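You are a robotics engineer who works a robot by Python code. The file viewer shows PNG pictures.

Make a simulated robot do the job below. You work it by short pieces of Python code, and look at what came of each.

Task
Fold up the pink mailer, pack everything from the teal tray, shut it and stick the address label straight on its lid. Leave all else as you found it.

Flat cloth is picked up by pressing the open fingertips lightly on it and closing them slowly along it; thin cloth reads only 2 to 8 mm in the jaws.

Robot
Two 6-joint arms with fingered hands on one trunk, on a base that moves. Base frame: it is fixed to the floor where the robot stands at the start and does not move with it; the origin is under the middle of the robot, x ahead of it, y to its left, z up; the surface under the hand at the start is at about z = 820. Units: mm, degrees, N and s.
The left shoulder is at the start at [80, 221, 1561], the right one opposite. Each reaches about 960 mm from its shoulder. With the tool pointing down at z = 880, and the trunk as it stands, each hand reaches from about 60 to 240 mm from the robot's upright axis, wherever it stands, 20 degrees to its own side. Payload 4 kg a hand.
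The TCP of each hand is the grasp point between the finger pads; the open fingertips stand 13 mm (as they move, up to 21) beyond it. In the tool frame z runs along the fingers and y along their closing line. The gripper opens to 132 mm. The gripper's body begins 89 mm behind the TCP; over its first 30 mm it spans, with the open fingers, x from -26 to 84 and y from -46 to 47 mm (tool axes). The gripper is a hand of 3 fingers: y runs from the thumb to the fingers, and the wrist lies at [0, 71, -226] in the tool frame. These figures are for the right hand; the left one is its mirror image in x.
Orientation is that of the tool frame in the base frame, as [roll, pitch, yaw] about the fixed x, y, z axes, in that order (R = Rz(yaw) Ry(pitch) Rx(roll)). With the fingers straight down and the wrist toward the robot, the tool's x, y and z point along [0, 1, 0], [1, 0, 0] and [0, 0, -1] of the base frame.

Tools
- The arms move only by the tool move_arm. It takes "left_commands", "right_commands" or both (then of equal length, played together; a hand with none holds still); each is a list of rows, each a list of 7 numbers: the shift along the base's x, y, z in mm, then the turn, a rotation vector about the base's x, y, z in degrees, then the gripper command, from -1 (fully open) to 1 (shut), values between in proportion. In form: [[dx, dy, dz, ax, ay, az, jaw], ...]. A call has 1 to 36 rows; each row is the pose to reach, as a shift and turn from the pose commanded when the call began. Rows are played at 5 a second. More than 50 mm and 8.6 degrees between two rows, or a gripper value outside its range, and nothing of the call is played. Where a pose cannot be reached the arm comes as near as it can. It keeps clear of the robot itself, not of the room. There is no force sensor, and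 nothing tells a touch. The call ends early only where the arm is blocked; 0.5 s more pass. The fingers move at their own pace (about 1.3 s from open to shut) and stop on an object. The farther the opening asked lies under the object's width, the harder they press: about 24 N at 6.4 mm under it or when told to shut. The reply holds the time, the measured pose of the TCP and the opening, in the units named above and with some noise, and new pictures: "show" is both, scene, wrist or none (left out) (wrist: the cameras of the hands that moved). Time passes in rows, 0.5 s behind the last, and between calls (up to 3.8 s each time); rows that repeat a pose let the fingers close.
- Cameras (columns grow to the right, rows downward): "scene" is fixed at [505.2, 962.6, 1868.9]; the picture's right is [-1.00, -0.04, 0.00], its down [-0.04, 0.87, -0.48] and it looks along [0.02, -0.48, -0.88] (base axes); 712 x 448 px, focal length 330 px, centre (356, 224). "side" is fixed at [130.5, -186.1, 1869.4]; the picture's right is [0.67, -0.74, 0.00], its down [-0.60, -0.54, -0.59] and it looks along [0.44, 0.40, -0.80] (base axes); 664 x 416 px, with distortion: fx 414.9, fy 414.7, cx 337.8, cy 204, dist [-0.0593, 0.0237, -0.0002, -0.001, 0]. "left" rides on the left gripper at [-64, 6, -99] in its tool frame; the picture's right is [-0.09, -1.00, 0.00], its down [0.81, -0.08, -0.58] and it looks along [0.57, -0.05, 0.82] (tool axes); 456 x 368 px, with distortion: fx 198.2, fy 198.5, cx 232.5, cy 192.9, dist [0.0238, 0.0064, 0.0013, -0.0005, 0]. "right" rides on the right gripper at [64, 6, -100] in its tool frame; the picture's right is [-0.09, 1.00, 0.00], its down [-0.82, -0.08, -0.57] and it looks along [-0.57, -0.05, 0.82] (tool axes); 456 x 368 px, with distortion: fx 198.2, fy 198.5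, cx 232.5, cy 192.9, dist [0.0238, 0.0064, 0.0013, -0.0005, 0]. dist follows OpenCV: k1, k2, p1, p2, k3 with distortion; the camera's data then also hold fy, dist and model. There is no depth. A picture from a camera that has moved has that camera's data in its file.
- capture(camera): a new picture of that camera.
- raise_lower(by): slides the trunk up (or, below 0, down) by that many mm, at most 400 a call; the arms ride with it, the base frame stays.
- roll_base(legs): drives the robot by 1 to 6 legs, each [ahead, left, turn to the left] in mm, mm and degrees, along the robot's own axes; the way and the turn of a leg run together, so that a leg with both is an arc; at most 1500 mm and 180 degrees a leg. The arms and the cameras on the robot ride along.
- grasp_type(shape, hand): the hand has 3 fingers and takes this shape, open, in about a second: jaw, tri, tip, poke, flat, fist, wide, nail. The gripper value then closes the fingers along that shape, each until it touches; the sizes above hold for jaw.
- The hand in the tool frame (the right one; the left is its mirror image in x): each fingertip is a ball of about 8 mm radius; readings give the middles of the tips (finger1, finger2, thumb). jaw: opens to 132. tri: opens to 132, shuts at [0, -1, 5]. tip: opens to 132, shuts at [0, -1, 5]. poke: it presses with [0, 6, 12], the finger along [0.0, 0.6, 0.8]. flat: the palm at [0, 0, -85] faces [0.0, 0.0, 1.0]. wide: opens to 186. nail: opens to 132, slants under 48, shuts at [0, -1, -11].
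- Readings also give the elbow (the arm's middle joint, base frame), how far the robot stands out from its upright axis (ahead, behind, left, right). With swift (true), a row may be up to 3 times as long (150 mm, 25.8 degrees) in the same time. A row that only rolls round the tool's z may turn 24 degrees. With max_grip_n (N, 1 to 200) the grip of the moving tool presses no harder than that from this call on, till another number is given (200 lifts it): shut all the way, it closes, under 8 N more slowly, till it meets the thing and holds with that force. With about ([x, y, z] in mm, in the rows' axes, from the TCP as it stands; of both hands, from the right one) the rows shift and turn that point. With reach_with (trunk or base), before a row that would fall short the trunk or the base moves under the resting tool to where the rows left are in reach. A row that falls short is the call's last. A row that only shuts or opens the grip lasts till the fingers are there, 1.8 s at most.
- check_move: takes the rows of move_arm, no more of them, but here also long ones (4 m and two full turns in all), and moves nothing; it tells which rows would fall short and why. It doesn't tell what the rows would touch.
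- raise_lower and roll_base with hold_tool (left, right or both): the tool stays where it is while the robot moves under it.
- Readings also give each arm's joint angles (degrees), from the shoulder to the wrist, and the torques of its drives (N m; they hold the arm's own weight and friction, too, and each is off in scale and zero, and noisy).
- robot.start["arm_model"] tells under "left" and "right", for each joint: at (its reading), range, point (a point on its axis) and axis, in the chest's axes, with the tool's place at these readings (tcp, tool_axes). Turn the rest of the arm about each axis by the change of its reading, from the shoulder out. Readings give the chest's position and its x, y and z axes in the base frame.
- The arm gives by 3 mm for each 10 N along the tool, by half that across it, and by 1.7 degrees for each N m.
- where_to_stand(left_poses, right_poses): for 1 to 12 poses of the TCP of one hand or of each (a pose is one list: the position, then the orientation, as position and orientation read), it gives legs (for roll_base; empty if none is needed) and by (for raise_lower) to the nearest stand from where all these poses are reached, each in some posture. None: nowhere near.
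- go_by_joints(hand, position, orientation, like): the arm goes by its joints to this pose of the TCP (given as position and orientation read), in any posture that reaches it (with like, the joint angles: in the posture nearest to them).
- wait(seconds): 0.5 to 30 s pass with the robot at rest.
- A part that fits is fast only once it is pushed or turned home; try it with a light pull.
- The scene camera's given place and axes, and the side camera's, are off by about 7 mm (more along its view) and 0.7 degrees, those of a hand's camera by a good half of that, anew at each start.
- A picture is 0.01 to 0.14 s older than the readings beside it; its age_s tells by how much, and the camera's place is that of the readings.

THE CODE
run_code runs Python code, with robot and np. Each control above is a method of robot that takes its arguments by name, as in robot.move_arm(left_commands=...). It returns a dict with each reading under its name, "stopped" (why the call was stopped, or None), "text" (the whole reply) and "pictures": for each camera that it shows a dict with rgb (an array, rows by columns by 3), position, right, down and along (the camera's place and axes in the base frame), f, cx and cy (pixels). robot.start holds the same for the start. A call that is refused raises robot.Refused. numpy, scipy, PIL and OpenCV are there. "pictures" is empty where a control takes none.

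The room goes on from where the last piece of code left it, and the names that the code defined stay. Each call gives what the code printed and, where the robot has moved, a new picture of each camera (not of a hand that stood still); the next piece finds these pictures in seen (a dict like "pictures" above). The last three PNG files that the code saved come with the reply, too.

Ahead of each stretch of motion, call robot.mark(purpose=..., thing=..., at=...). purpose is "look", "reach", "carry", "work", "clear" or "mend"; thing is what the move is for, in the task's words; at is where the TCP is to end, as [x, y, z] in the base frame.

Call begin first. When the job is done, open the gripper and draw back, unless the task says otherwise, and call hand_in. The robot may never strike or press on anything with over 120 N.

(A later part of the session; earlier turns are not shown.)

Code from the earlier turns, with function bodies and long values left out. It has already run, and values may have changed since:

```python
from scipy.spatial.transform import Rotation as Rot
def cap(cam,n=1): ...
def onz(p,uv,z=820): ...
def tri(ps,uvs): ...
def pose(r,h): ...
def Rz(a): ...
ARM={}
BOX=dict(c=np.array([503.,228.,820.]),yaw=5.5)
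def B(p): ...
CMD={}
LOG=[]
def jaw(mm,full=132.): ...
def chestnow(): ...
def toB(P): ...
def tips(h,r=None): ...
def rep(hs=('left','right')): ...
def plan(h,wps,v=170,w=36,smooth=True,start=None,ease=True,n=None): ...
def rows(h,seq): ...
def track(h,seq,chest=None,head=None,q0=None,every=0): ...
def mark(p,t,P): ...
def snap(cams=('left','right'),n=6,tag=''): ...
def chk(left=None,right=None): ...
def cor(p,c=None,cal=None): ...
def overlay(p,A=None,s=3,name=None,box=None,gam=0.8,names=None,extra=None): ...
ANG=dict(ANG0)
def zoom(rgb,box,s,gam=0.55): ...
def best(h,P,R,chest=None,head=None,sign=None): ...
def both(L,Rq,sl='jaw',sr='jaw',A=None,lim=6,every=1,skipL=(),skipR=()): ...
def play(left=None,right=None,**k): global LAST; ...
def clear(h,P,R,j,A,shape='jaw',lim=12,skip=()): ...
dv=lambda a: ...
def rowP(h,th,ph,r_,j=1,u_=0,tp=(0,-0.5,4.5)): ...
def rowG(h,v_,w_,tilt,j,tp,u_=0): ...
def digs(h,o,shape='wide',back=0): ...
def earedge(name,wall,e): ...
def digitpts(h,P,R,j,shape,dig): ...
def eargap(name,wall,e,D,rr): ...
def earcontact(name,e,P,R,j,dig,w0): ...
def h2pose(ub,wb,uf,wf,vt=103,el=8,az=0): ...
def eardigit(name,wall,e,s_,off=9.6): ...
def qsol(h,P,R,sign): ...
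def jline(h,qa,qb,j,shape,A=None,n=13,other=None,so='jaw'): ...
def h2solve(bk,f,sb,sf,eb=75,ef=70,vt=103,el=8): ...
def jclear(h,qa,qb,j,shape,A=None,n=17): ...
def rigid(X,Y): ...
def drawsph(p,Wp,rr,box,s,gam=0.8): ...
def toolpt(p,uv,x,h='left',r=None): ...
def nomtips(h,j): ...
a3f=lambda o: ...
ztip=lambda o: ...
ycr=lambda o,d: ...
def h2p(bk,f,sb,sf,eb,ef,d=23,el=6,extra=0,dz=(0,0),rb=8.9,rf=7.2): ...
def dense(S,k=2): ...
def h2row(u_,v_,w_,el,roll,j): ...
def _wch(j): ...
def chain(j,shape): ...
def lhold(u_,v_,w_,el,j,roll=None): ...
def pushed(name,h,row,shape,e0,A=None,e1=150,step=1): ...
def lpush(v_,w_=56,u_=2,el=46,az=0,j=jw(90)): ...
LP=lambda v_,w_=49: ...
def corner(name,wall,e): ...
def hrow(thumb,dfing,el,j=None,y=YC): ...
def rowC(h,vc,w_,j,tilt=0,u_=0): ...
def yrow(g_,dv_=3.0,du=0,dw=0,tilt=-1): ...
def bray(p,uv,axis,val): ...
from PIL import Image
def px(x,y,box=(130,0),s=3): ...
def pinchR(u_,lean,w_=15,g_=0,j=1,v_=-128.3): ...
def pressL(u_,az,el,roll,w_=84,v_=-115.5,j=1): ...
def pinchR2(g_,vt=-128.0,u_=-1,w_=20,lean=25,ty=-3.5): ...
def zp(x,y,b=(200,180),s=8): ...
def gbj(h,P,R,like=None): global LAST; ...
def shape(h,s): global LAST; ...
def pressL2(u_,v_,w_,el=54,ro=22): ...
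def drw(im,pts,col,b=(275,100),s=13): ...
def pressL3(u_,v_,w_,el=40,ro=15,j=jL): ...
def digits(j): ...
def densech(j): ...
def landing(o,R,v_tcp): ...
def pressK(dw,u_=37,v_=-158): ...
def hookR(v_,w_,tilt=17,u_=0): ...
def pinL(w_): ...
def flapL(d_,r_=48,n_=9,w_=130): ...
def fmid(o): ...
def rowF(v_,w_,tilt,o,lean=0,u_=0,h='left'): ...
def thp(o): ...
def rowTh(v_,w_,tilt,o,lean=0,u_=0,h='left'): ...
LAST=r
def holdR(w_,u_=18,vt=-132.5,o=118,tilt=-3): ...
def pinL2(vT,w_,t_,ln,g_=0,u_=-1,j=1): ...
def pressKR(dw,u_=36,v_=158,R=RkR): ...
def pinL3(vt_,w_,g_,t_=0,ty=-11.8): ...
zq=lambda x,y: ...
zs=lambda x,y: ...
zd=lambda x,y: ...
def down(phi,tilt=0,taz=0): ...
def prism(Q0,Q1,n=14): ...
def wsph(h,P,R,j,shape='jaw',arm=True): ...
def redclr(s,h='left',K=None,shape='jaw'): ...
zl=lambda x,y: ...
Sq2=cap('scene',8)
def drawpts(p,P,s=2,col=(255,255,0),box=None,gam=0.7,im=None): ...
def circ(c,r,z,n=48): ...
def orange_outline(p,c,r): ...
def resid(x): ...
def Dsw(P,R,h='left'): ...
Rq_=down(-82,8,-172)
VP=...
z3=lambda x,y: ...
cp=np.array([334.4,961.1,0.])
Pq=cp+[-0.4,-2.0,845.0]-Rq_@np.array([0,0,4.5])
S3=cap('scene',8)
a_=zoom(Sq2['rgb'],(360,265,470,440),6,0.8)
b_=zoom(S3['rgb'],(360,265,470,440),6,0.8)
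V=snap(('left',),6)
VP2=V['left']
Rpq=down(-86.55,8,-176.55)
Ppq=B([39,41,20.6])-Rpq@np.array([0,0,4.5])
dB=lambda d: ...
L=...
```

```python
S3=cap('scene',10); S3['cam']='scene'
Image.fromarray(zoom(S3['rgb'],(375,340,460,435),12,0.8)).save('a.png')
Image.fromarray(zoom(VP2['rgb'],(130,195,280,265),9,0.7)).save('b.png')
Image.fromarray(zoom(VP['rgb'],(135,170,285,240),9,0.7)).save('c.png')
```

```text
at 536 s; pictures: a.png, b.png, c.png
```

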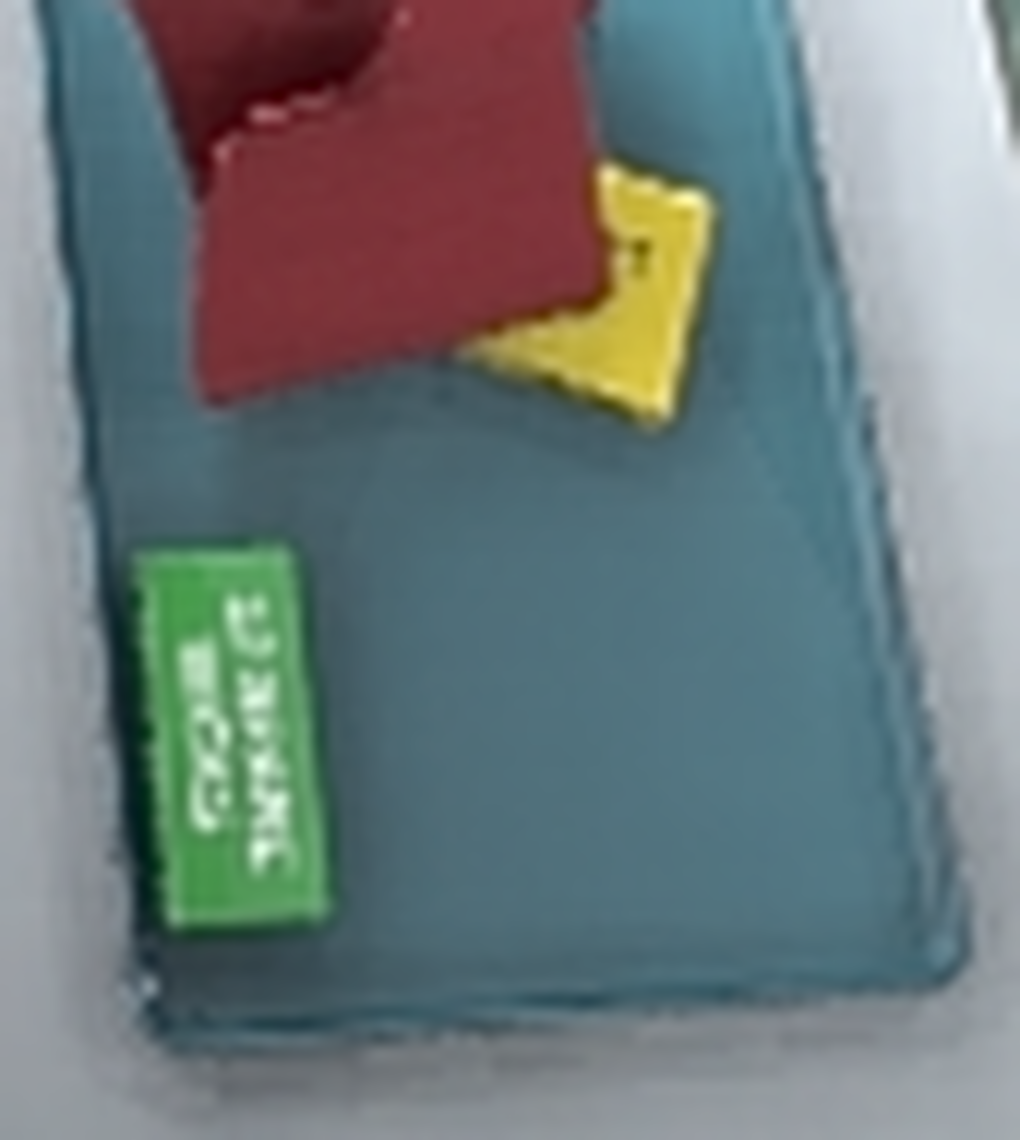

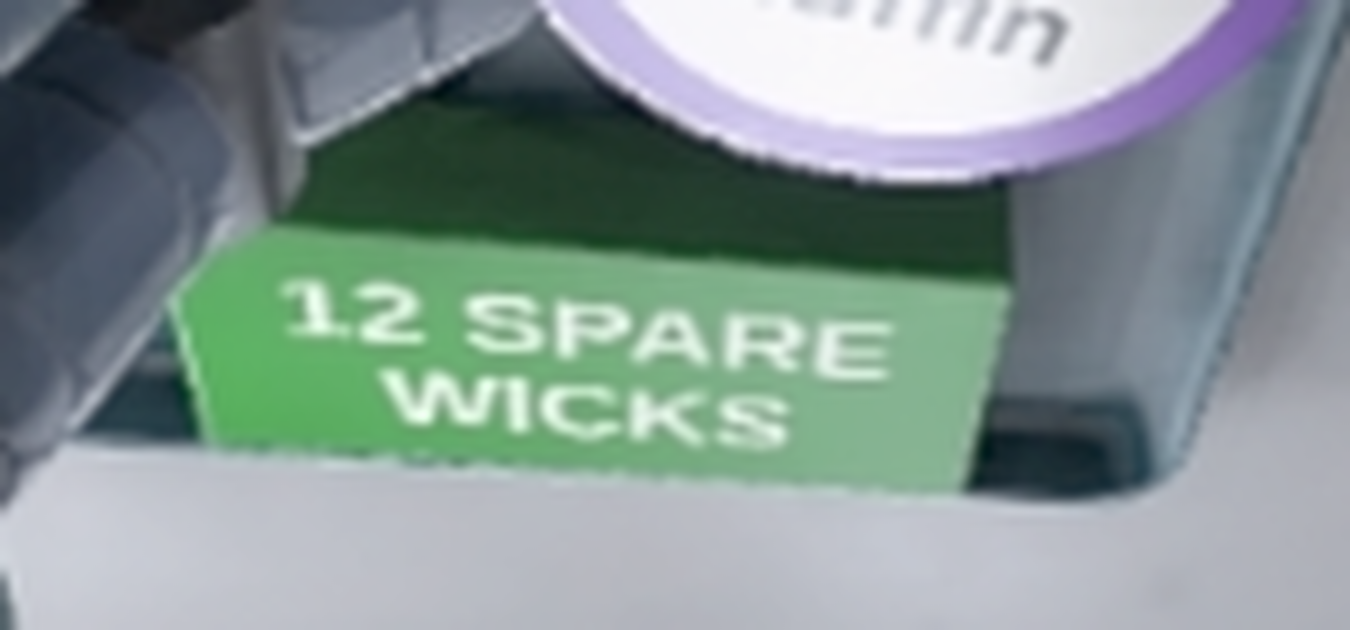

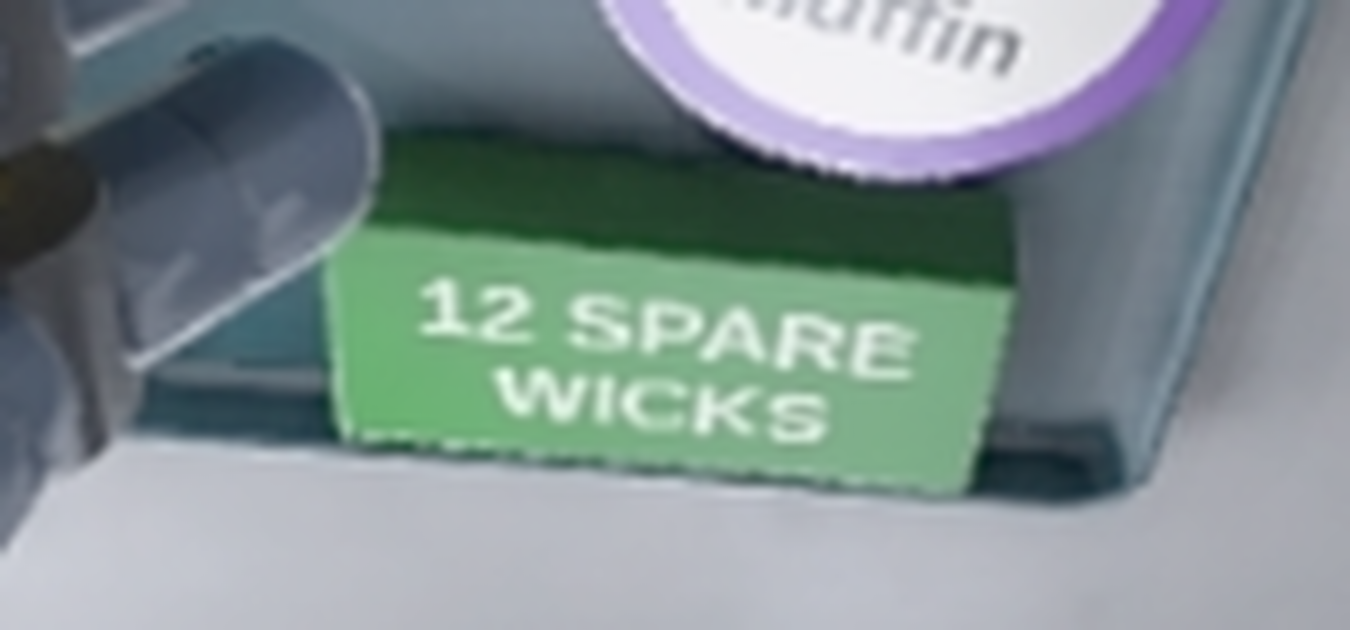

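```python
qs=cor(S3); q2=cor(VP2)
zs=lambda x,y: zp(x,y,(375,340),12); zb=lambda x,y: zp(x,y,(130,195),9)
for a_,b_ in ((zs(331,920),zb(1011,286)),(zs(166,928),zb(966,492)),(zs(131,549),zb(212,448))):
    print(tri([qs,q2],[np.array(a_),np.array(b_)]))
print('green S',onz(qs,[zs(292,545),zs(331,920),zs(166,928),zs(131,549)],843))
print('green H',onz(q2,[zb(1011,286),zb(966,492),zb(212,448)],843))
print('green bottom H',onz(q2,[zb(420,98),zb(620,116)],825),onz(q2,[zb(280,224),zb(620,250)],843))
print('rim outer',onz(q2,[zb(80,442),zb(1050,502)],836),'floor edge',onz(q2,[zb(150,378),zb(1050,432)],825))
print('rim S',onz(qs,[zs(93,550),zs(133,930)],836))
print('yellow S',onz(qs,[zs(718,200),zs(668,428),zs(455,350),zs(600,160)],844.5))
cg=np.array([403,942,0.])
Rg=down(187,10,-83); Pgh=cg+[0,0,884]
def toGreen(x1=258,x2=248,ln=0,z=900):
    L=[(Ppq,Rpq,jaw(63))]
    L+=plan('left',[(Ppq+dB([-2,0,28]),Rpq,None,110),(Ppq+dB([-20,4,72]),down(-84,14,180),None),(B([-50,110,108]),down(-55,20,170),jaw(50)),(np.array([425,430,912.]),down(0,18,180),None),(np.array([370,540,903.]),down(65,8,180),jaw(44)),(np.array([300,650,z]),down(125,ln,70),None),(np.array([x1,745,z]),down(160,ln,90),None),(np.array([x2,850,z]),down(175,ln/2,90),None),(np.array([305,935,893.]),down(185,4,-83),jaw(50)),(Pgh,Rg,jaw(56),150)],v=260,w=41,start=L[-1])
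    return L
L=toGreen()
print([redclr(s) for s in L[18:]]); track('left',L,every=4); both(L,None,lim=8); chk(L)
```

```text
(array([382.06, 977.39, 840.39]), [array([-0.1, -0.1]), array([0.5, 0. ])])
(array([418.88, 981.53, 838.62]), [array([0. , 0.2]), array([-0.4,  0. ])])
(array([427.43, 905.65, 839.26]), [array([-0.1,  0.5]), array([-1.4, -0.2])])
green S [[389.85 902.1  843.  ]
 [382.28 977.73 843.  ]
 [419.34 981.06 843.  ]
 [427.51 904.74 843.  ]]
green H [[378.82 976.06 843.  ]
 [411.73 980.17 843.  ]
 [421.07 908.17 843.  ]]
green bottom H [[387.24 922.56 825.  ]
 [385.4  940.72 825.  ]] [[384.95 914.97 843.  ]
 [381.83 942.79 843.  ]]
rim outer [[434.99 892.61 836.  ]
 [422.81 992.14 836.  ]] floor edge [[439.25 895.67 825.  ]
 [426.39 993.6  825.  ]]
rim S [[435.94 904.97 836.  ]
 [426.21 981.92 836.  ]]
yellow S [[285.36 821.6  844.5 ]
 [300.64 872.95 844.5 ]
 [350.43 858.29 844.5 ]
 [313.53 813.78 844.5 ]]
[(220, 'wrist'), (202, 'wrist'), (185, 'wrist'), (168, 'wrist'), (150, 'wrist'), (133, 'wrist'), (116, 'wrist'), (99, 'wrist'), (84, 'wrist'), (73, 'wrist'), (66, 'wrist'), (61, 'wrist'), (58, 'wrist'), (58, 'wrist'), (61, 'wrist'), (66, 'wrist'), (64, 'cam'), (44, 'cam'), (29, 'cam'), (25, 'cam'), (33, 'cam'), (43, 'cam'), (50, 'cam'), (36, 'th1'), (30, 'th1'), (31, 'th1'), (56, 'th1'), (82, 'body'), (79, 'neck'), (72, 'neck'), (63, 'wrist'), (42, 'fore'), (33, 'fore')]
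left 0 [-33.  21.  52. -38. -90. -51.] m 25
left 4 [ -34.    8.   83.  -37. -104.  -50.] m 11
left 8 [ -27.   -5.  100.  -25. -110.  -33.] m 5
left 12 [ -17.   -8.  102.  -13. -114.  -16.] m 1
left 16 [  -5.   -9.  103.   -0. -115.   -1.] m 0
left 20 [   8.  -10.  102.   11. -117.   14.] m -2
left 24 [  21.  -10.  101.   22. -118.   28.] m -3
left 28 [  34.  -10.  100.   30. -116.   43.] m -1
left 32 [  46.  -10.   99.   35. -110.   58.] m 5
left 36 [  58.   -9.   98.   38. -104.   72.] m 11
left 40 [ 69.  -5.  94.  40. -94.  84.] m 21
left 44 [ 73.  15.  70.  40. -78.  94.] m 34
left 48 [ 62.  24.  54.  38. -57. 101.] m 41
left 50 [ 58.  26.  50.  37. -51. 103.] m 37
left 51 rows, margin -2.8 max step 16.2 end [ 58.  26.  50.  37. -51. 103.]
hand-hand min (153, 'wrist', 'f21') row 0 of 51
check: left hand would fall short: row 14, 15, 16, 17, 18, 19, 20, 23, 24, 25, 26, 27, 28, 29, 30, 31, 32, 33, 34, 35, 36 (row 14: joint 5 at its end (1 is at the shoulder); short by 24.0 mm and 14.0 degrees; another posture of the arm reaches the last pose; with reach_with the robot looks for a place from which the rows are in reach)
left fingertips at the last pose, as now bent (base frame): [[369.0, 950.0, 881.0], [371.0, 927.0, 877.0], [436.0, 947.0, 880.0]]
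at 536 s; pictures: scene, side
```

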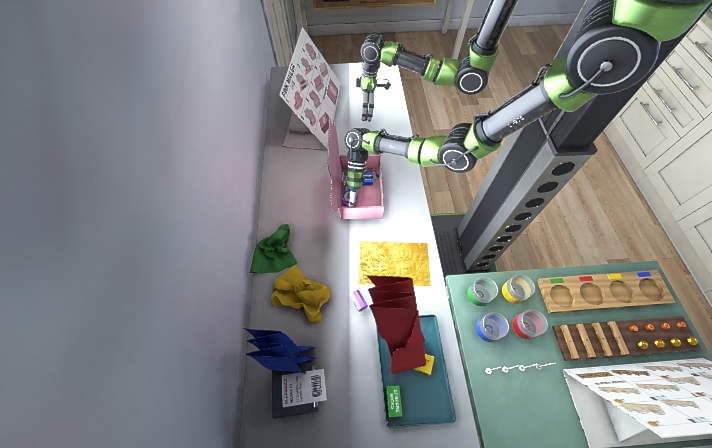

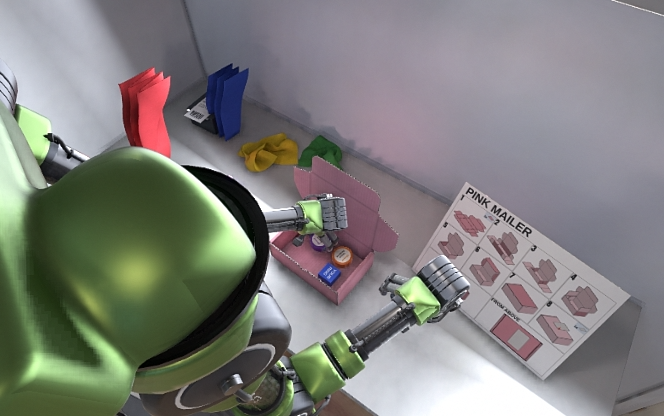

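```python
def leanS(P,phi,lim=107,h='left',sign=-1):
    c,hd=chestnow(); S_=c+Rz(hd)@ARM[h]['sh']; taz=np.degrees(np.arctan2(S_[1]-P[1],S_[0]-P[0]))
    for t in range(0,45):
        R=down(phi,t,taz); m,q=best(h,P,R,sign=sign)
        if abs(q[5])<=lim: return R
    return R
def toGreen():
    L=[(Ppq,Rpq,jaw(63))]
    W=[(Ppq+dB([-2,0,28]),Rpq,None,110),(Ppq+dB([-16,4,72]),down(-84,14,180),None)]
    for P,phi,j in ((B([-20,110,108]),-55,50),(np.array([470,430,905.]),-10,None),(np.array([430,520,885.]),35,None),(np.array([375,590,882.]),80,44),(np.array([310,660,887.]),122,None)):
        W.append((P,leanS(P,phi),jaw(j) if j else None))
    W+=[(np.array([262,745,895.]),down(158,0,90),None),(np.array([250,850,897.]),down(175,0,90),None),(np.array([305,935,890.]),down(185,4,-83),jaw(50)),(Pgh,Rg,jaw(56),150)]
    return L+plan('left',W,v=260,w=41.5,start=L[-1])
Pgh=np.array([400,941,880.])
L=toGreen()
print([redclr(s)[0] for s in L[18:]]); track('left',L,every=4); both(L,None,lim=8); chk(L)
print(sorted({(r['left_shape']) for r in LOG}|{(r['right_shape']) for r in LOG}))
```

```text
[209, 191, 174, 157, 141, 126, 112, 98, 86, 74, 64, 56, 50, 47, 47, 50, 55, 34, 18, 14, 24, 34, 43, 33, 27, 28, 53, 81, 78, 72, 62, 43, 33]
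left 0 [-33.  21.  52. -38. -90. -51.] m 25
left 4 [ -34.    9.   82.  -37. -103.  -51.] m 12
left 8 [ -25.   -2.   97.  -25. -106.  -35.] m 9
left 12 [ -15.   -5.   99.  -14. -108.  -18.] m 7
left 16 [  -3.   -8.   99.   -3. -107.   -3.] m 8
left 20 [  10.   -8.   97.    8. -106.   10.] m 9
left 24 [  22.   -9.   97.   18. -107.   24.] m 8
left 28 [  34.   -9.   96.   27. -107.   39.] m 8
left 32 [  46.   -8.   95.   33. -106.   54.] m 9
left 36 [  57.   -6.   94.   37. -103.   70.] m 12
left 40 [ 68.  -4.  93.  40. -94.  82.] m 21
left 44 [ 73.  15.  70.  40. -78.  93.] m 34
left 48 [ 62.  24.  54.  38. -57. 100.] m 41
left 50 [ 58.  26.  50.  37. -50. 102.] m 37
left 51 rows, margin 7.1 max step 15.7 end [ 58.  26.  50.  37. -50. 102.]
hand-hand min (153, 'wrist', 'f21') row 0 of 51
check: left hand would fall short: row 23, 24, 25, 26, 27, 28, 29, 30, 31, 32, 33, 34, 35, 36 (row 23: joint 5 at its end (1 is at the shoulder); short by 14.0 mm and 323.0 degrees; another posture of the arm reaches the last pose; with reach_with the robot looks for a place from which the rows are in reach)
left fingertips at the last pose, as now bent (base frame): [[366.0, 949.0, 877.0], [368.0, 926.0, 873.0], [433.0, 946.0, 876.0]]
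['jaw', 'nail', 'wide']
at 536 s; pictures: scene, side
```

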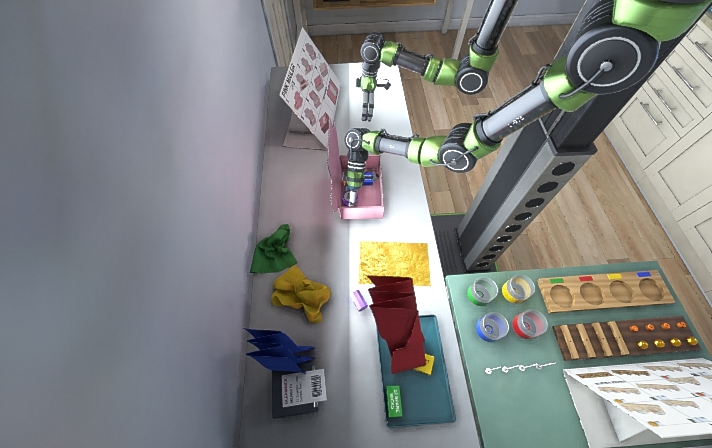

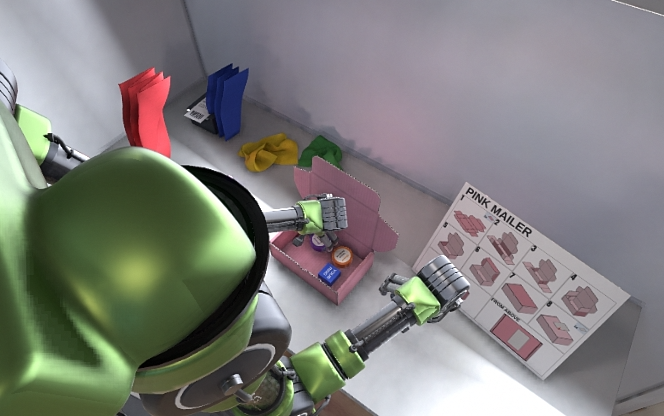

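```python
def rows2(h,seq):
    P0,R0_=CMD[h]; out=[]; prev=np.zeros(3)
    for P,R,j in seq:
        rv=Rot.from_matrix(R@R0_.T).as_rotvec(degrees=True); n=np.linalg.norm(rv)
        if n>1e-6:
            alt=rv*(n-360)/n
            if np.linalg.norm(alt-prev)<np.linalg.norm(rv-prev): rv=alt
        prev=rv; out.append([float(x) for x in list(P-P0)+list(rv)+[j]])
    return out
rows_old=rows; rows=rows2
L1=[(Ppq,Rpq,jaw(63))]
W=[(Ppq+dB([-2,0,28]),Rpq,None,110),(Ppq+dB([-16,4,72]),down(-84,14,180),None)]
for P,phi,j in ((B([-20,110,108]),-55,50),(np.array([470,430,905.]),-10,None),(np.array([428,515,885.]),35,None),(np.array([372,575,882.]),80,44)):
    W.append((P,leanS(P,phi),jaw(j) if j else None))
L1+=plan('left',W,v=260,w=41.5,start=L1[-1])
P=np.array([305,642,887.])
L2=plan('left',[(P,leanS(P,124),None),(np.array([256,735,895.]),down(162,0,90),None),(np.array([246,850,897.]),down(176,0,90),None),(np.array([305,935,890.]),down(185,4,-83),jaw(50)),(Pgh,Rg,jaw(56),150)],v=260,w=41.5,start=L1[-1])
L=L1+L2; print(len(L1),len(L2))
print([redclr(s)[0] for s in L[18:]]); track('left',L); both(L,None,lim=8); ok=chk(L)
```

```text
25 23
[150, 133, 116, 101, 87, 76, 72, 70, 67, 64, 63, 65, 68, 58, 41, 31, 31, 40, 50, 56, 36, 30, 32, 55, 81, 78, 72, 62, 43, 33]
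left 48 rows, margin 7.1 max step 15.6 end [ 58.  26.  50.  37. -50. 102.]
hand-hand min (153, 'wrist', 'f21') row 0 of 48
check: ok
at 536 s; pictures: scene, side
```

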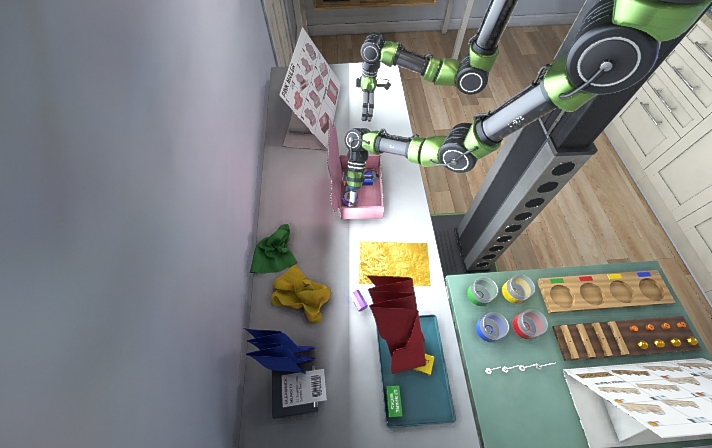

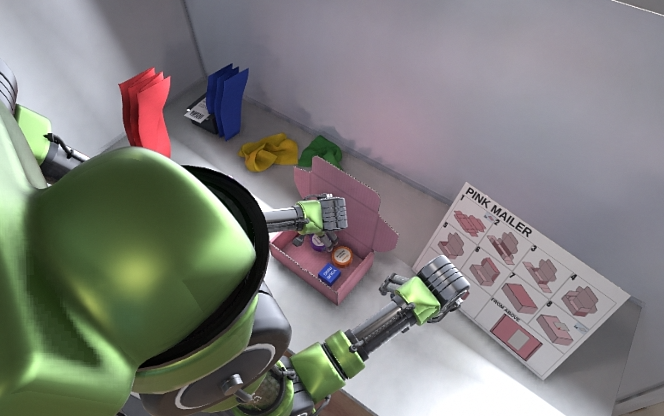

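```python
mark('reach','green box of wicks',[404,942,848])
if play(L1): play(L2)
rep(('left',))
V=snap(('left',),6); VG=V['left']; Image.fromarray(zoom(VG['rgb'],(0,0,456,368),3,0.7)).save('a.png')
```

```text
t 548.4 stopped None chest [49.0, 203.0, 1541.8]
left tcpB [-79.7 715.6  57.7] err [ 2.5  1.6 -0.3] [-0.1 -0.1 -0. ] open 54.9 jaw
   tips tool [[-12.2, 35.2, 5.7], [11.6, 36.2, 5.4], [0.1, -37.1, 3.6]] 
   tips box [[-115.6, 726.4, 54.1], [-115.2, 702.9, 50.3], [-42.7, 718.4, 54.2]]
   q [57.9, 25.3, 0.0, 51.2, 36.7, -51.1, 102.6] tau [-1.78, 16.31, -1.64, 7.33, 0.29, 0.29, -0.16]
at 548 s; pictures: scene, left, side, a.png
```

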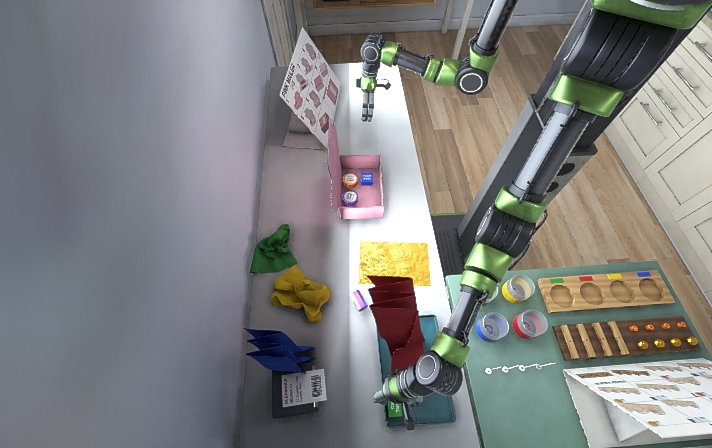

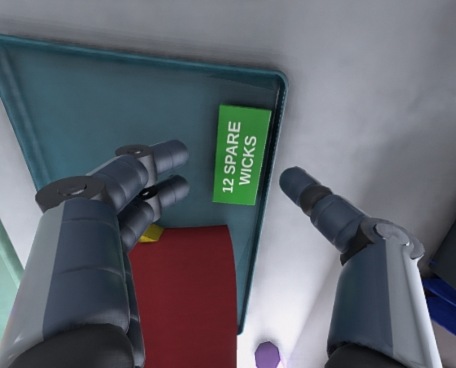

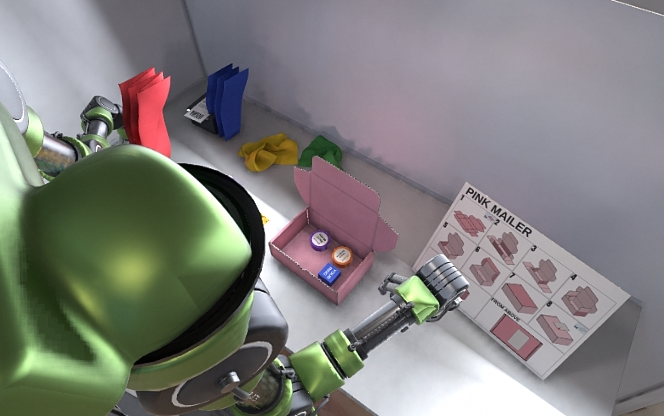

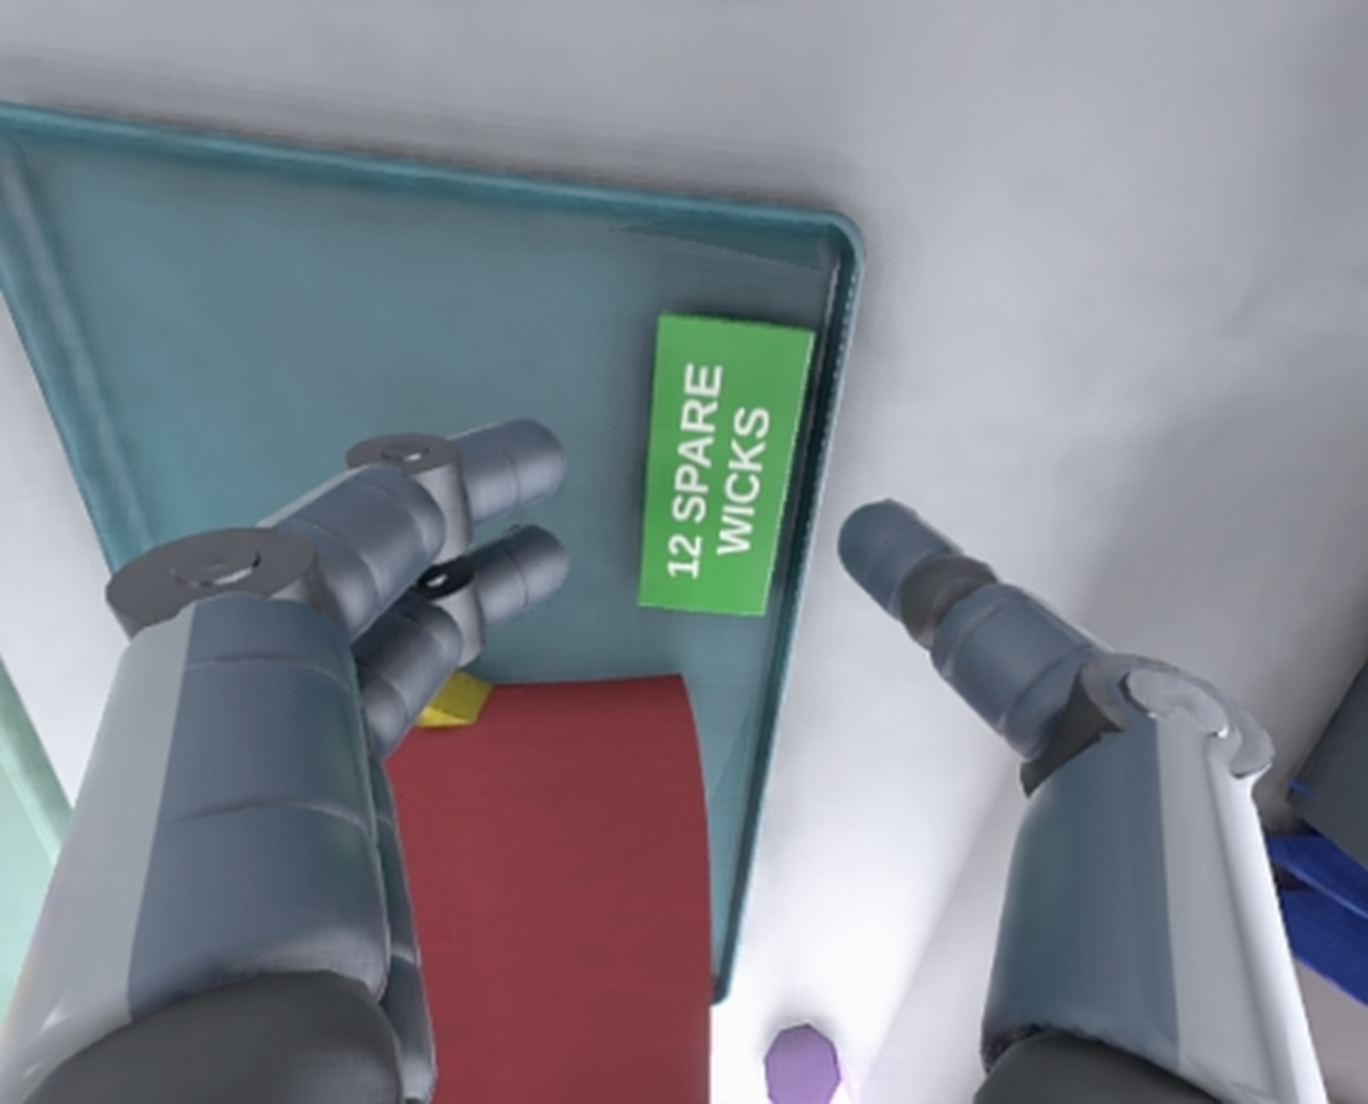

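```python
qg=cor(VG)
for a_,b_ in ((z3(660,314),zb(1011,286)),(z3(815,331),zb(966,492)),(z3(764,615),zb(212,448))):
    print(tri([qg,q2],[np.array(a_),np.array(b_)]))
for z in (839,842): print(z,onz(qg,[z3(660,314),z3(815,331),z3(764,615),z3(639,606)],z))
# rim: outer edge line in both views
for z in (832,834,836,838):
    A_=onz(qg,[z3(862,290),z3(800,610)],z); B_=onz(q2,[zb(80,442),zb(1050,502)],z)
    print(z,[round(np.interp(943,X[np.argsort(X[:,1]),1],X[np.argsort(X[:,1]),0]),1) for X in (A_,B_)])
print(onz(qg,[z3(849,290),z3(791,610)],835))
Image.fromarray(zoom(VG['rgb'],(200,60,310,220),7,0.6)).save('a.png')
```

```text
(array([385.35, 978.64, 837.68]), [array([0.1, 1.1]), array([ 0.9, -0. ])])
(array([421.05, 982.85, 837.16]), [array([-0. ,  0.6]), array([ 0.4, -0. ])])
(array([428.32, 907.56, 838.22]), [array([-0.1,  1.3]), array([ 1.2, -0.4])])
839 [[385.2  979.34 839.  ]
 [420.57 983.19 839.  ]
 [427.9  909.14 839.  ]
 [392.82 905.01 839.  ]]
842 [[385.3  979.44 842.  ]
 [419.95 983.2  842.  ]
 [427.14 910.66 842.  ]
 [392.77 906.61 842.  ]]
832 [435.9, 435.5]
834 [435.4, 432.2]
836 [434.9, 428.8]
838 [434.3, 425.5]
[[426.51 993.01 835.  ]
 [436.19 910.26 835.  ]]
at 548 s; pictures: a.png
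```

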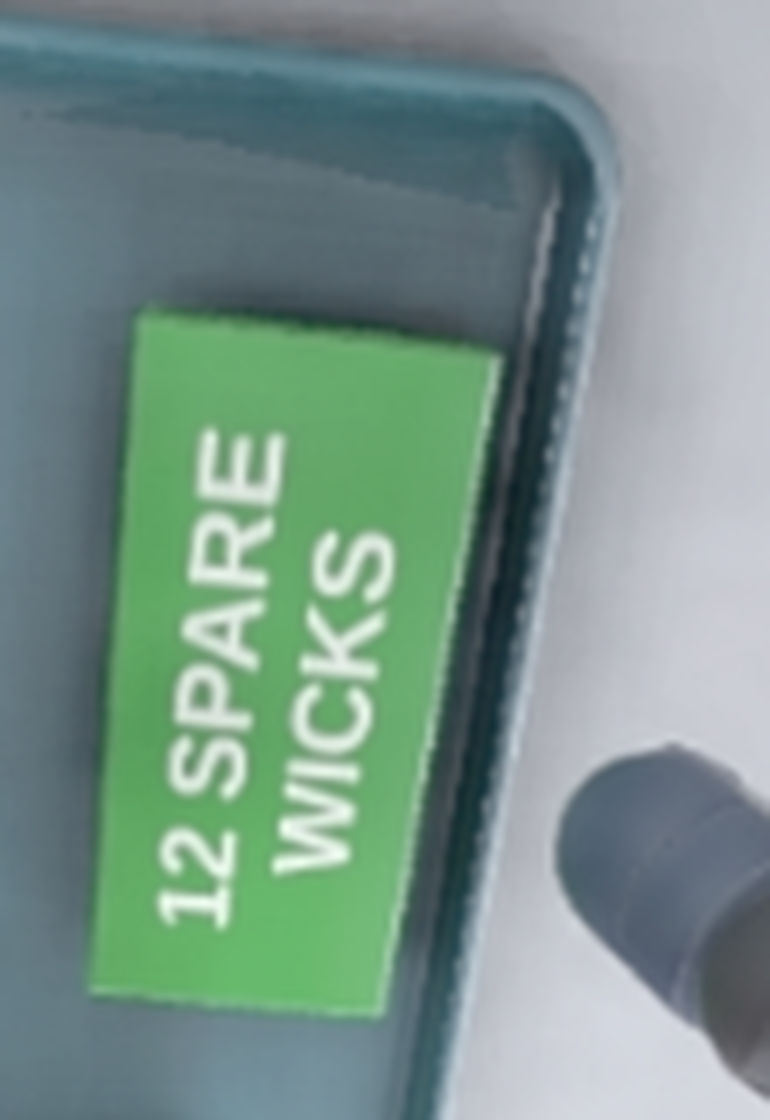

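```python
Rg=down(185.8,10,-84.2); e_=np.array([1.5,1.7,-1.0]); ex=np.array([np.cos(np.radians(5.8)),np.sin(np.radians(5.8)),0])
cg=np.array([406.7,943.5,0.])
def gp(dx,z): return cg+ex*dx+[0,0,z]-Rg@np.array([0,0,4.3])-e_
L=plan('left',[(gp(-2,860),Rg,jaw(45)),(gp(-2.5,845.7),Rg,jaw(45)),(gp(-9,844.3),Rg,None,35),(gp(-15,841),Rg,None,35),(gp(-20,836.6),Rg,None,35)],v=70)
Pgg=L[-1][0]; L+=[(Pgg,Rg,jaw(22))]
print([redclr(s)[0] for s in L],[Dsw(s[0],s[1]) for s in L]); print(np.round([s[0] for s in L],1))
if chk(L):
    mark('reach','green box of wicks',Pgg); play(L,max_grip_n=8); rep(('left',)); print(tips('left'))
    V=snap(('left',),4); Image.fromarray(zoom(V['left']['rgb'],(100,50,380,280),4,0.7)).save('a.png')
```

```text
[31, 29, 29, 32, 35, 36, 36] [687, 697, 702, 700, 700, 701, 701]
[[402.2 940.9 873.2]
 [403.2 940.8 858.3]
 [400.9 940.6 850.3]
 [393.6 939.9 848.3]
 [387.9 939.3 844.3]
 [385.4 939.  841.8]
 [385.4 939.  841.8]]
check: ok
t 551.0 stopped None chest [48.9, 203.2, 1541.8]
left tcpB [-96.4 712.6  17.6] err [ 0.5 -0.4 -2.2] [-0.1 -0.  -0.1] open 33.8 jaw
   tips tool [[-12.1, 23.8, 4.6], [12.3, 25.0, 4.5], [0.1, -23.7, 2.7]] 
   tips box [[-120.7, 724.4, 15.1], [-121.0, 700.3, 11.1], [-72.8, 713.9, 14.9]]
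   q [59.4, 27.7, 0.0, 40.5, 42.3, -46.4, 93.0] tau [-1.48, 17.18, -1.36, 6.6, 0.37, 0.26, -0.21]
[[360.96 948.98 837.15]
 [362.15 924.93 833.05]
 [409.45 941.42 836.92]]
at 551 s; pictures: scene, left, side, a.png
```

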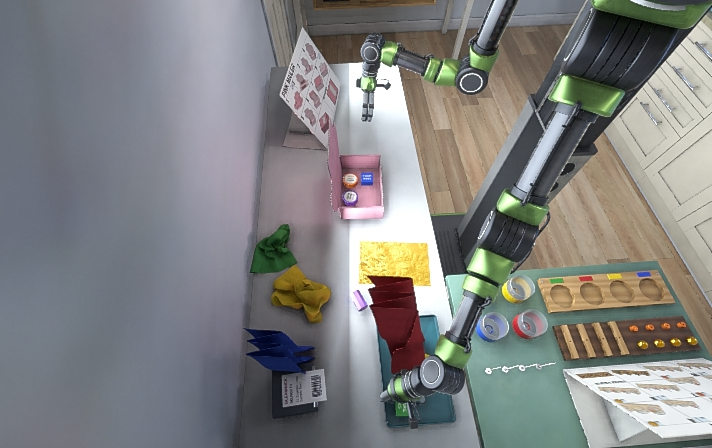

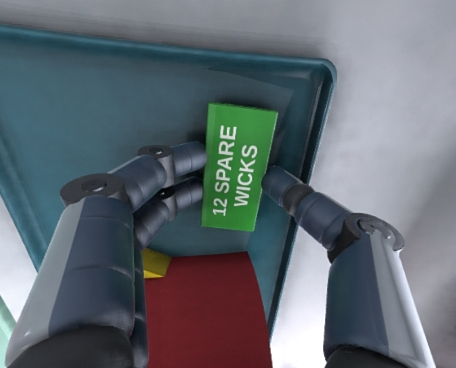

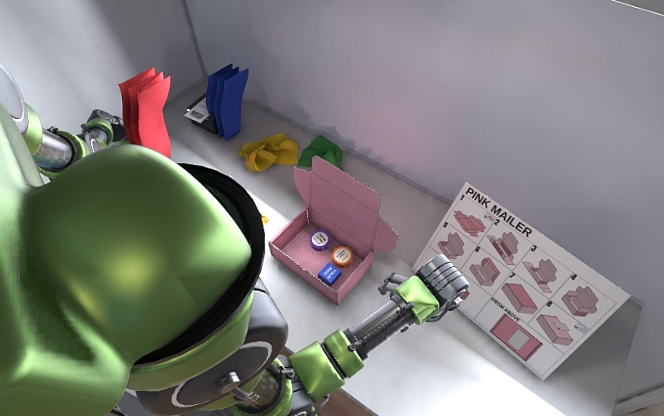

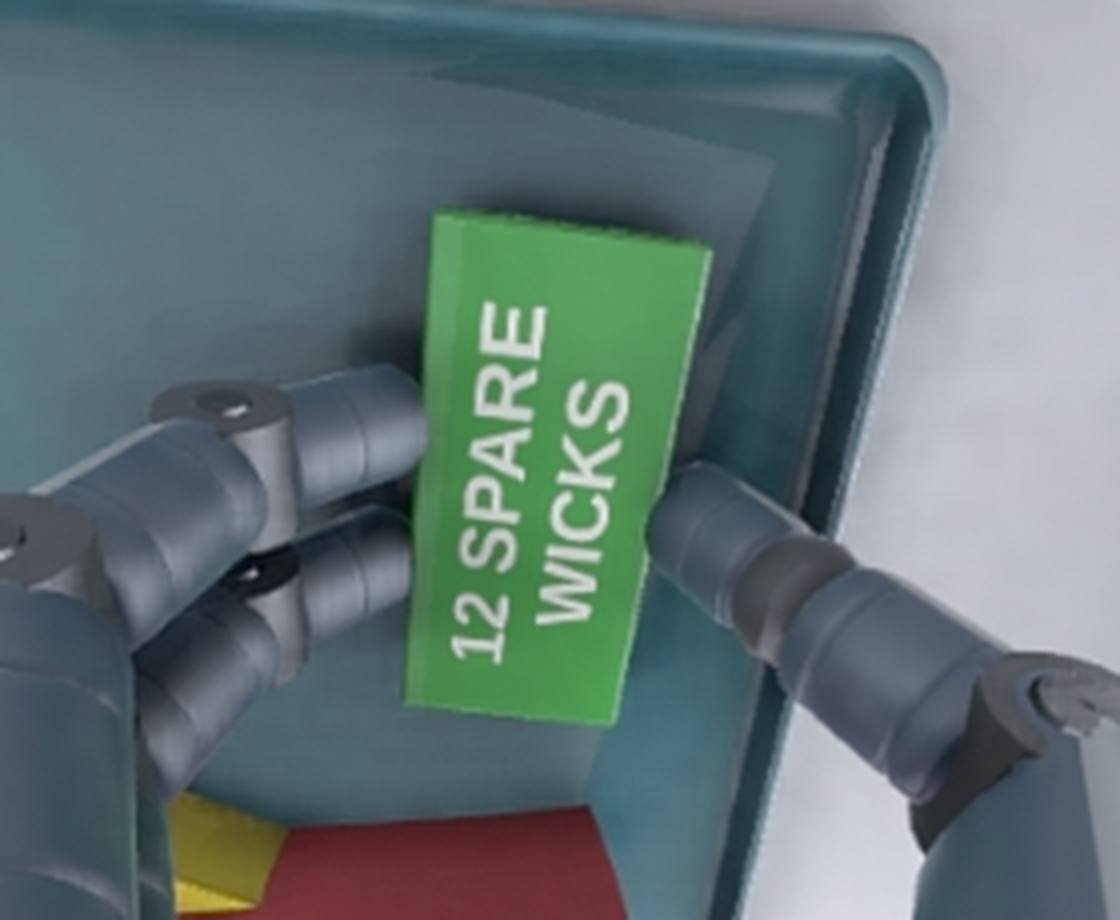

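```python
q=cor(V['left']); z4=lambda x,y: zp(x,y,(100,50),4)
C=onz(q,[z4(433,212),z4(713,248),z4(613,725),z4(405,704)],838); P,R=pose(LAST,'left'); cgt=R.T@(C.mean(0)-P); print(C,cgt)
S4=cap('scene',8); S4['cam']='scene'; D4=cap('side',8); D4['cam']='side'
ex_=np.r_[circ(B([39,41,0]),29,847),circ(B([39.5,-43,0]),29,847)]
Image.fromarray(overlay(S4,ANG,10,box=(320,145,400,230),extra=ex_)).save('a.png')
Image.fromarray(overlay(D4,ANG,7,box=(260,150,410,310),extra=ex_)).save('b.png')
```

```text
[[364.97 977.76 838.  ]
 [401.28 980.31 838.  ]
 [405.83 904.35 838.  ]
 [370.38 902.42 838.  ]] [-2.21  0.03  2.01]
at 551 s; pictures: a.png, b.png
```

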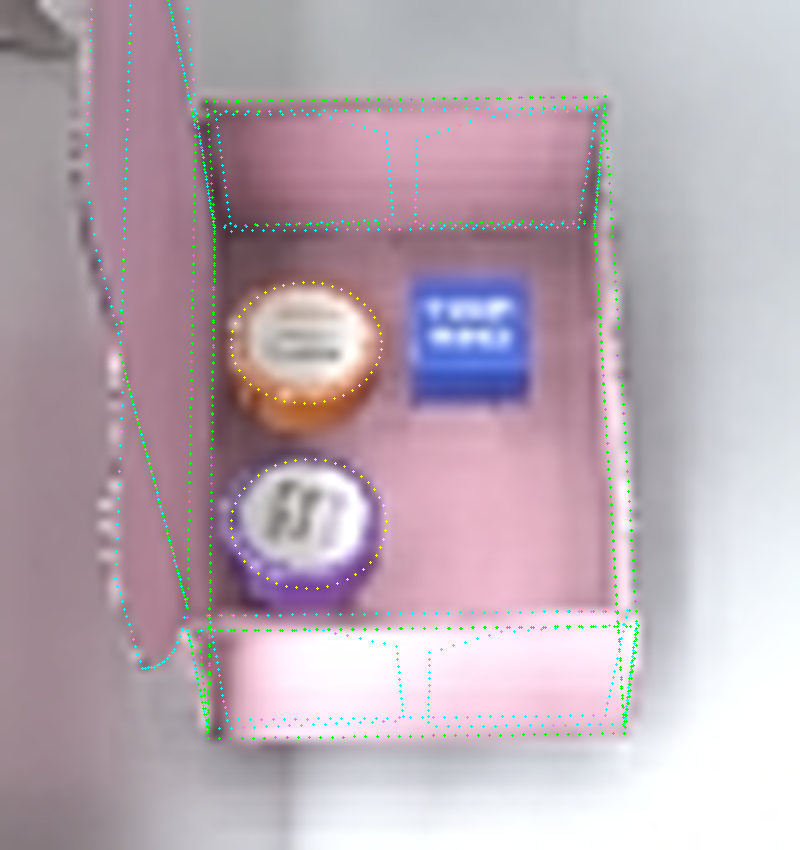

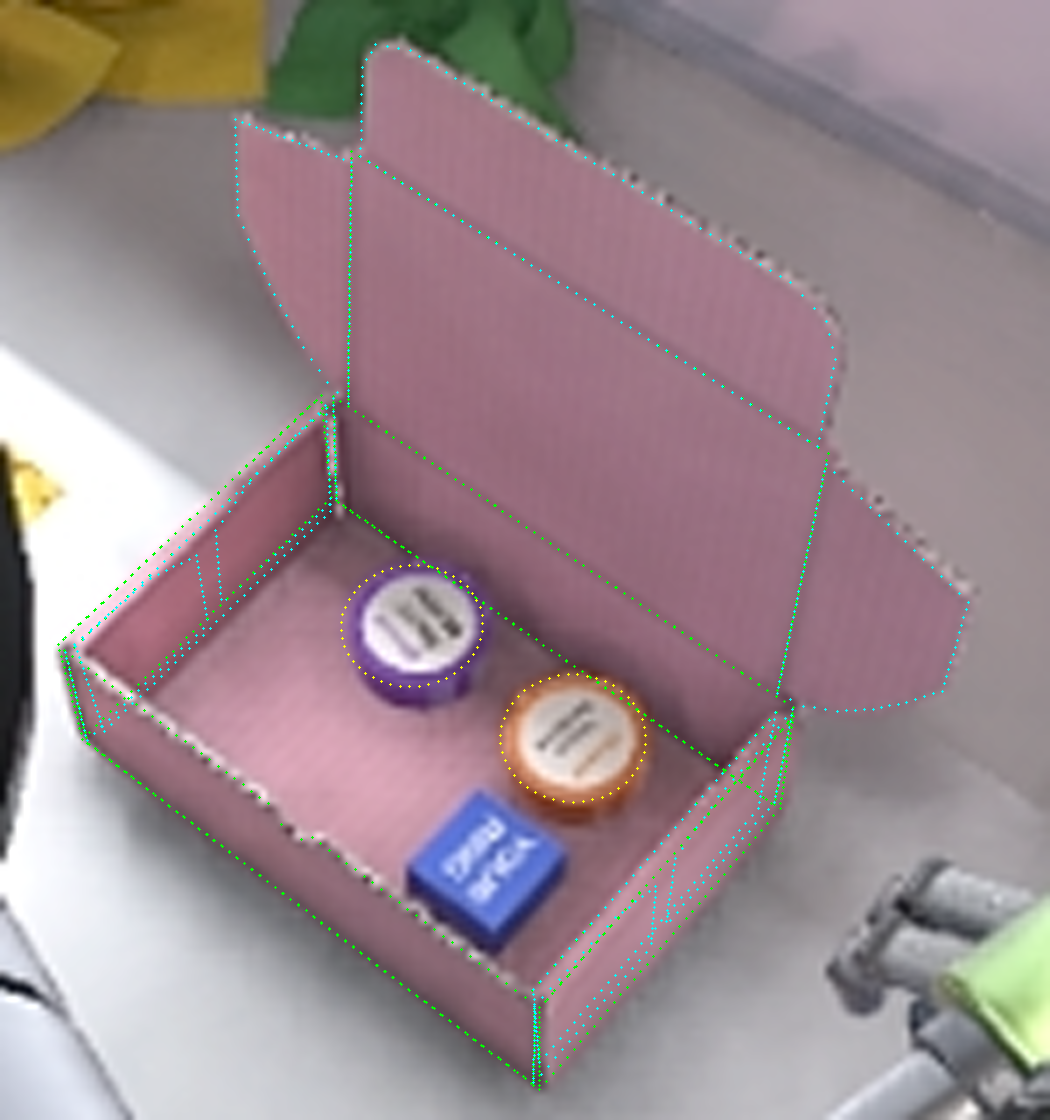

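```python
Rpg=Rz(93.45-184.0)@Rg; Ppg=B([-27.5,15,16.3])-Rpg@cgt
Pa=np.array([312,640,893.]); Pb=np.array([385,490,915.])
L=plan('left',[(Pgg+[-4,0,30],Rg,None,110),(np.array([305,938,893.]),down(184,4,-83),None),(np.array([246,855,902.]),down(178,0,90),None),(np.array([250,735,902.]),down(168,0,90),None),(np.array([300,620,905.]),down(140,0,90),None),(Pb,down(115,5,180),None),(B([-45,105,106]),down(100,9,180),None),(Ppg+dB([0,6,72]),Rpg,None),(Ppg+dB([0,0,25]),Rpg,None,130),(Ppg,Rpg,None,70)],v=260,w=40)
print(len(L),[redclr(s)[0] for s in L]); track('left',L,every=4); both(L,None,lim=10); print(clear('left',Ppg,Rpg,jaw(45),ANG,lim=12))
print([list(np.round(toB(s[0]))) for s in L[-12:]])
if chk(L):
    mark('carry','green box of wicks',Ppg); play(L); rep(('left',))
```

```text
32 [37, 42, 58, 77, 86, 65, 44, 36, 41, 50, 70, 62, 51, 47, 58, 84, 109, 116, 130, 150, 176, 205, 236, 268, 304, 329, 335, 337, 338, 338, 338, 337]
left 0 [ 59.  27.  43.  41. -47.  95.] m 30
left 4 [ 71.  20.  62.  40. -71.  96.] m 36
left 8 [ 73.  -1.  91.  40. -87.  93.] m 28
left 12 [ 63. -13. 103.  40. -94.  85.] m 21
left 16 [ 42. -18. 107.  41. -93.  82.] m 22
left 20 [ 11. -16. 107.  42. -84.  89.] m 31
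left 24 [-15.  -7. 100.  38. -74. 100.] m 41
left 28 [-24.  -1.  84.  38. -62.  98.] m 53
left 31 [-24.  -0.  78.  39. -58.  95.] m 57
left 32 rows, margin 20.0 max step 8.6 end [-24.  -0.  78.  39. -58.  95.]
hand-hand min (181, 'body', 'f1tip') row 28 of 32
  left 30 f2tip/base:5 f2tip/table:6 thtip/base:8 f1tip/base:9 thtip/table:9 f22/base:10
  left 31 f2tip/base:1 f2tip/table:3 thtip/base:4 f1tip/base:6 thtip/table:6 f22/base:6 f1tip/table:7 f22/table:8 th2/base:9
f2tip/base:1 f2tip/table:3 thtip/base:4 f1tip/base:6 thtip/table:6 f22/base:6 f1tip/table:7 f22/table:8 th2/base:9 f12/base:11 th2/table:11 f20/F:11
[[-97.0, 217.0, 98.0], [-78.0, 183.0, 101.0], [-61.0, 149.0, 104.0], [-48.0, 114.0, 106.0], [-38.0, 73.0, 104.0], [-31.0, 31.0, 95.0], [-30.0, 19.0, 84.0], [-30.0, 16.0, 63.0], [-30.0, 15.0, 44.0], [-30.0, 15.0, 31.0], [-30.0, 15.0, 21.0], [-30.0, 15.0, 18.0]]
check: ok
t 557.9 stopped None chest [47.2, 199.7, 1542.1]
left tcpB [-28.7  11.   19.2] err [ 1.3 -3.8  1.3] [-0.2 -0.  -0.1] open 33.7 jaw
   tips tool [[-12.1, 23.8, 4.6], [12.3, 25.0, 4.5], [0.1, -23.7, 2.7]] 
   tips box [[-16.7, 35.2, 16.7], [-40.8, 35.7, 12.5], [-27.6, -12.6, 16.6]]
   q [-24.4, -0.2, 0.0, 79.1, 38.9, -58.6, 95.4] tau [-1.36, 8.11, -1.29, 7.12, 0.45, 0.23, -0.21]
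at 558 s; pictures: scene, left, side
```

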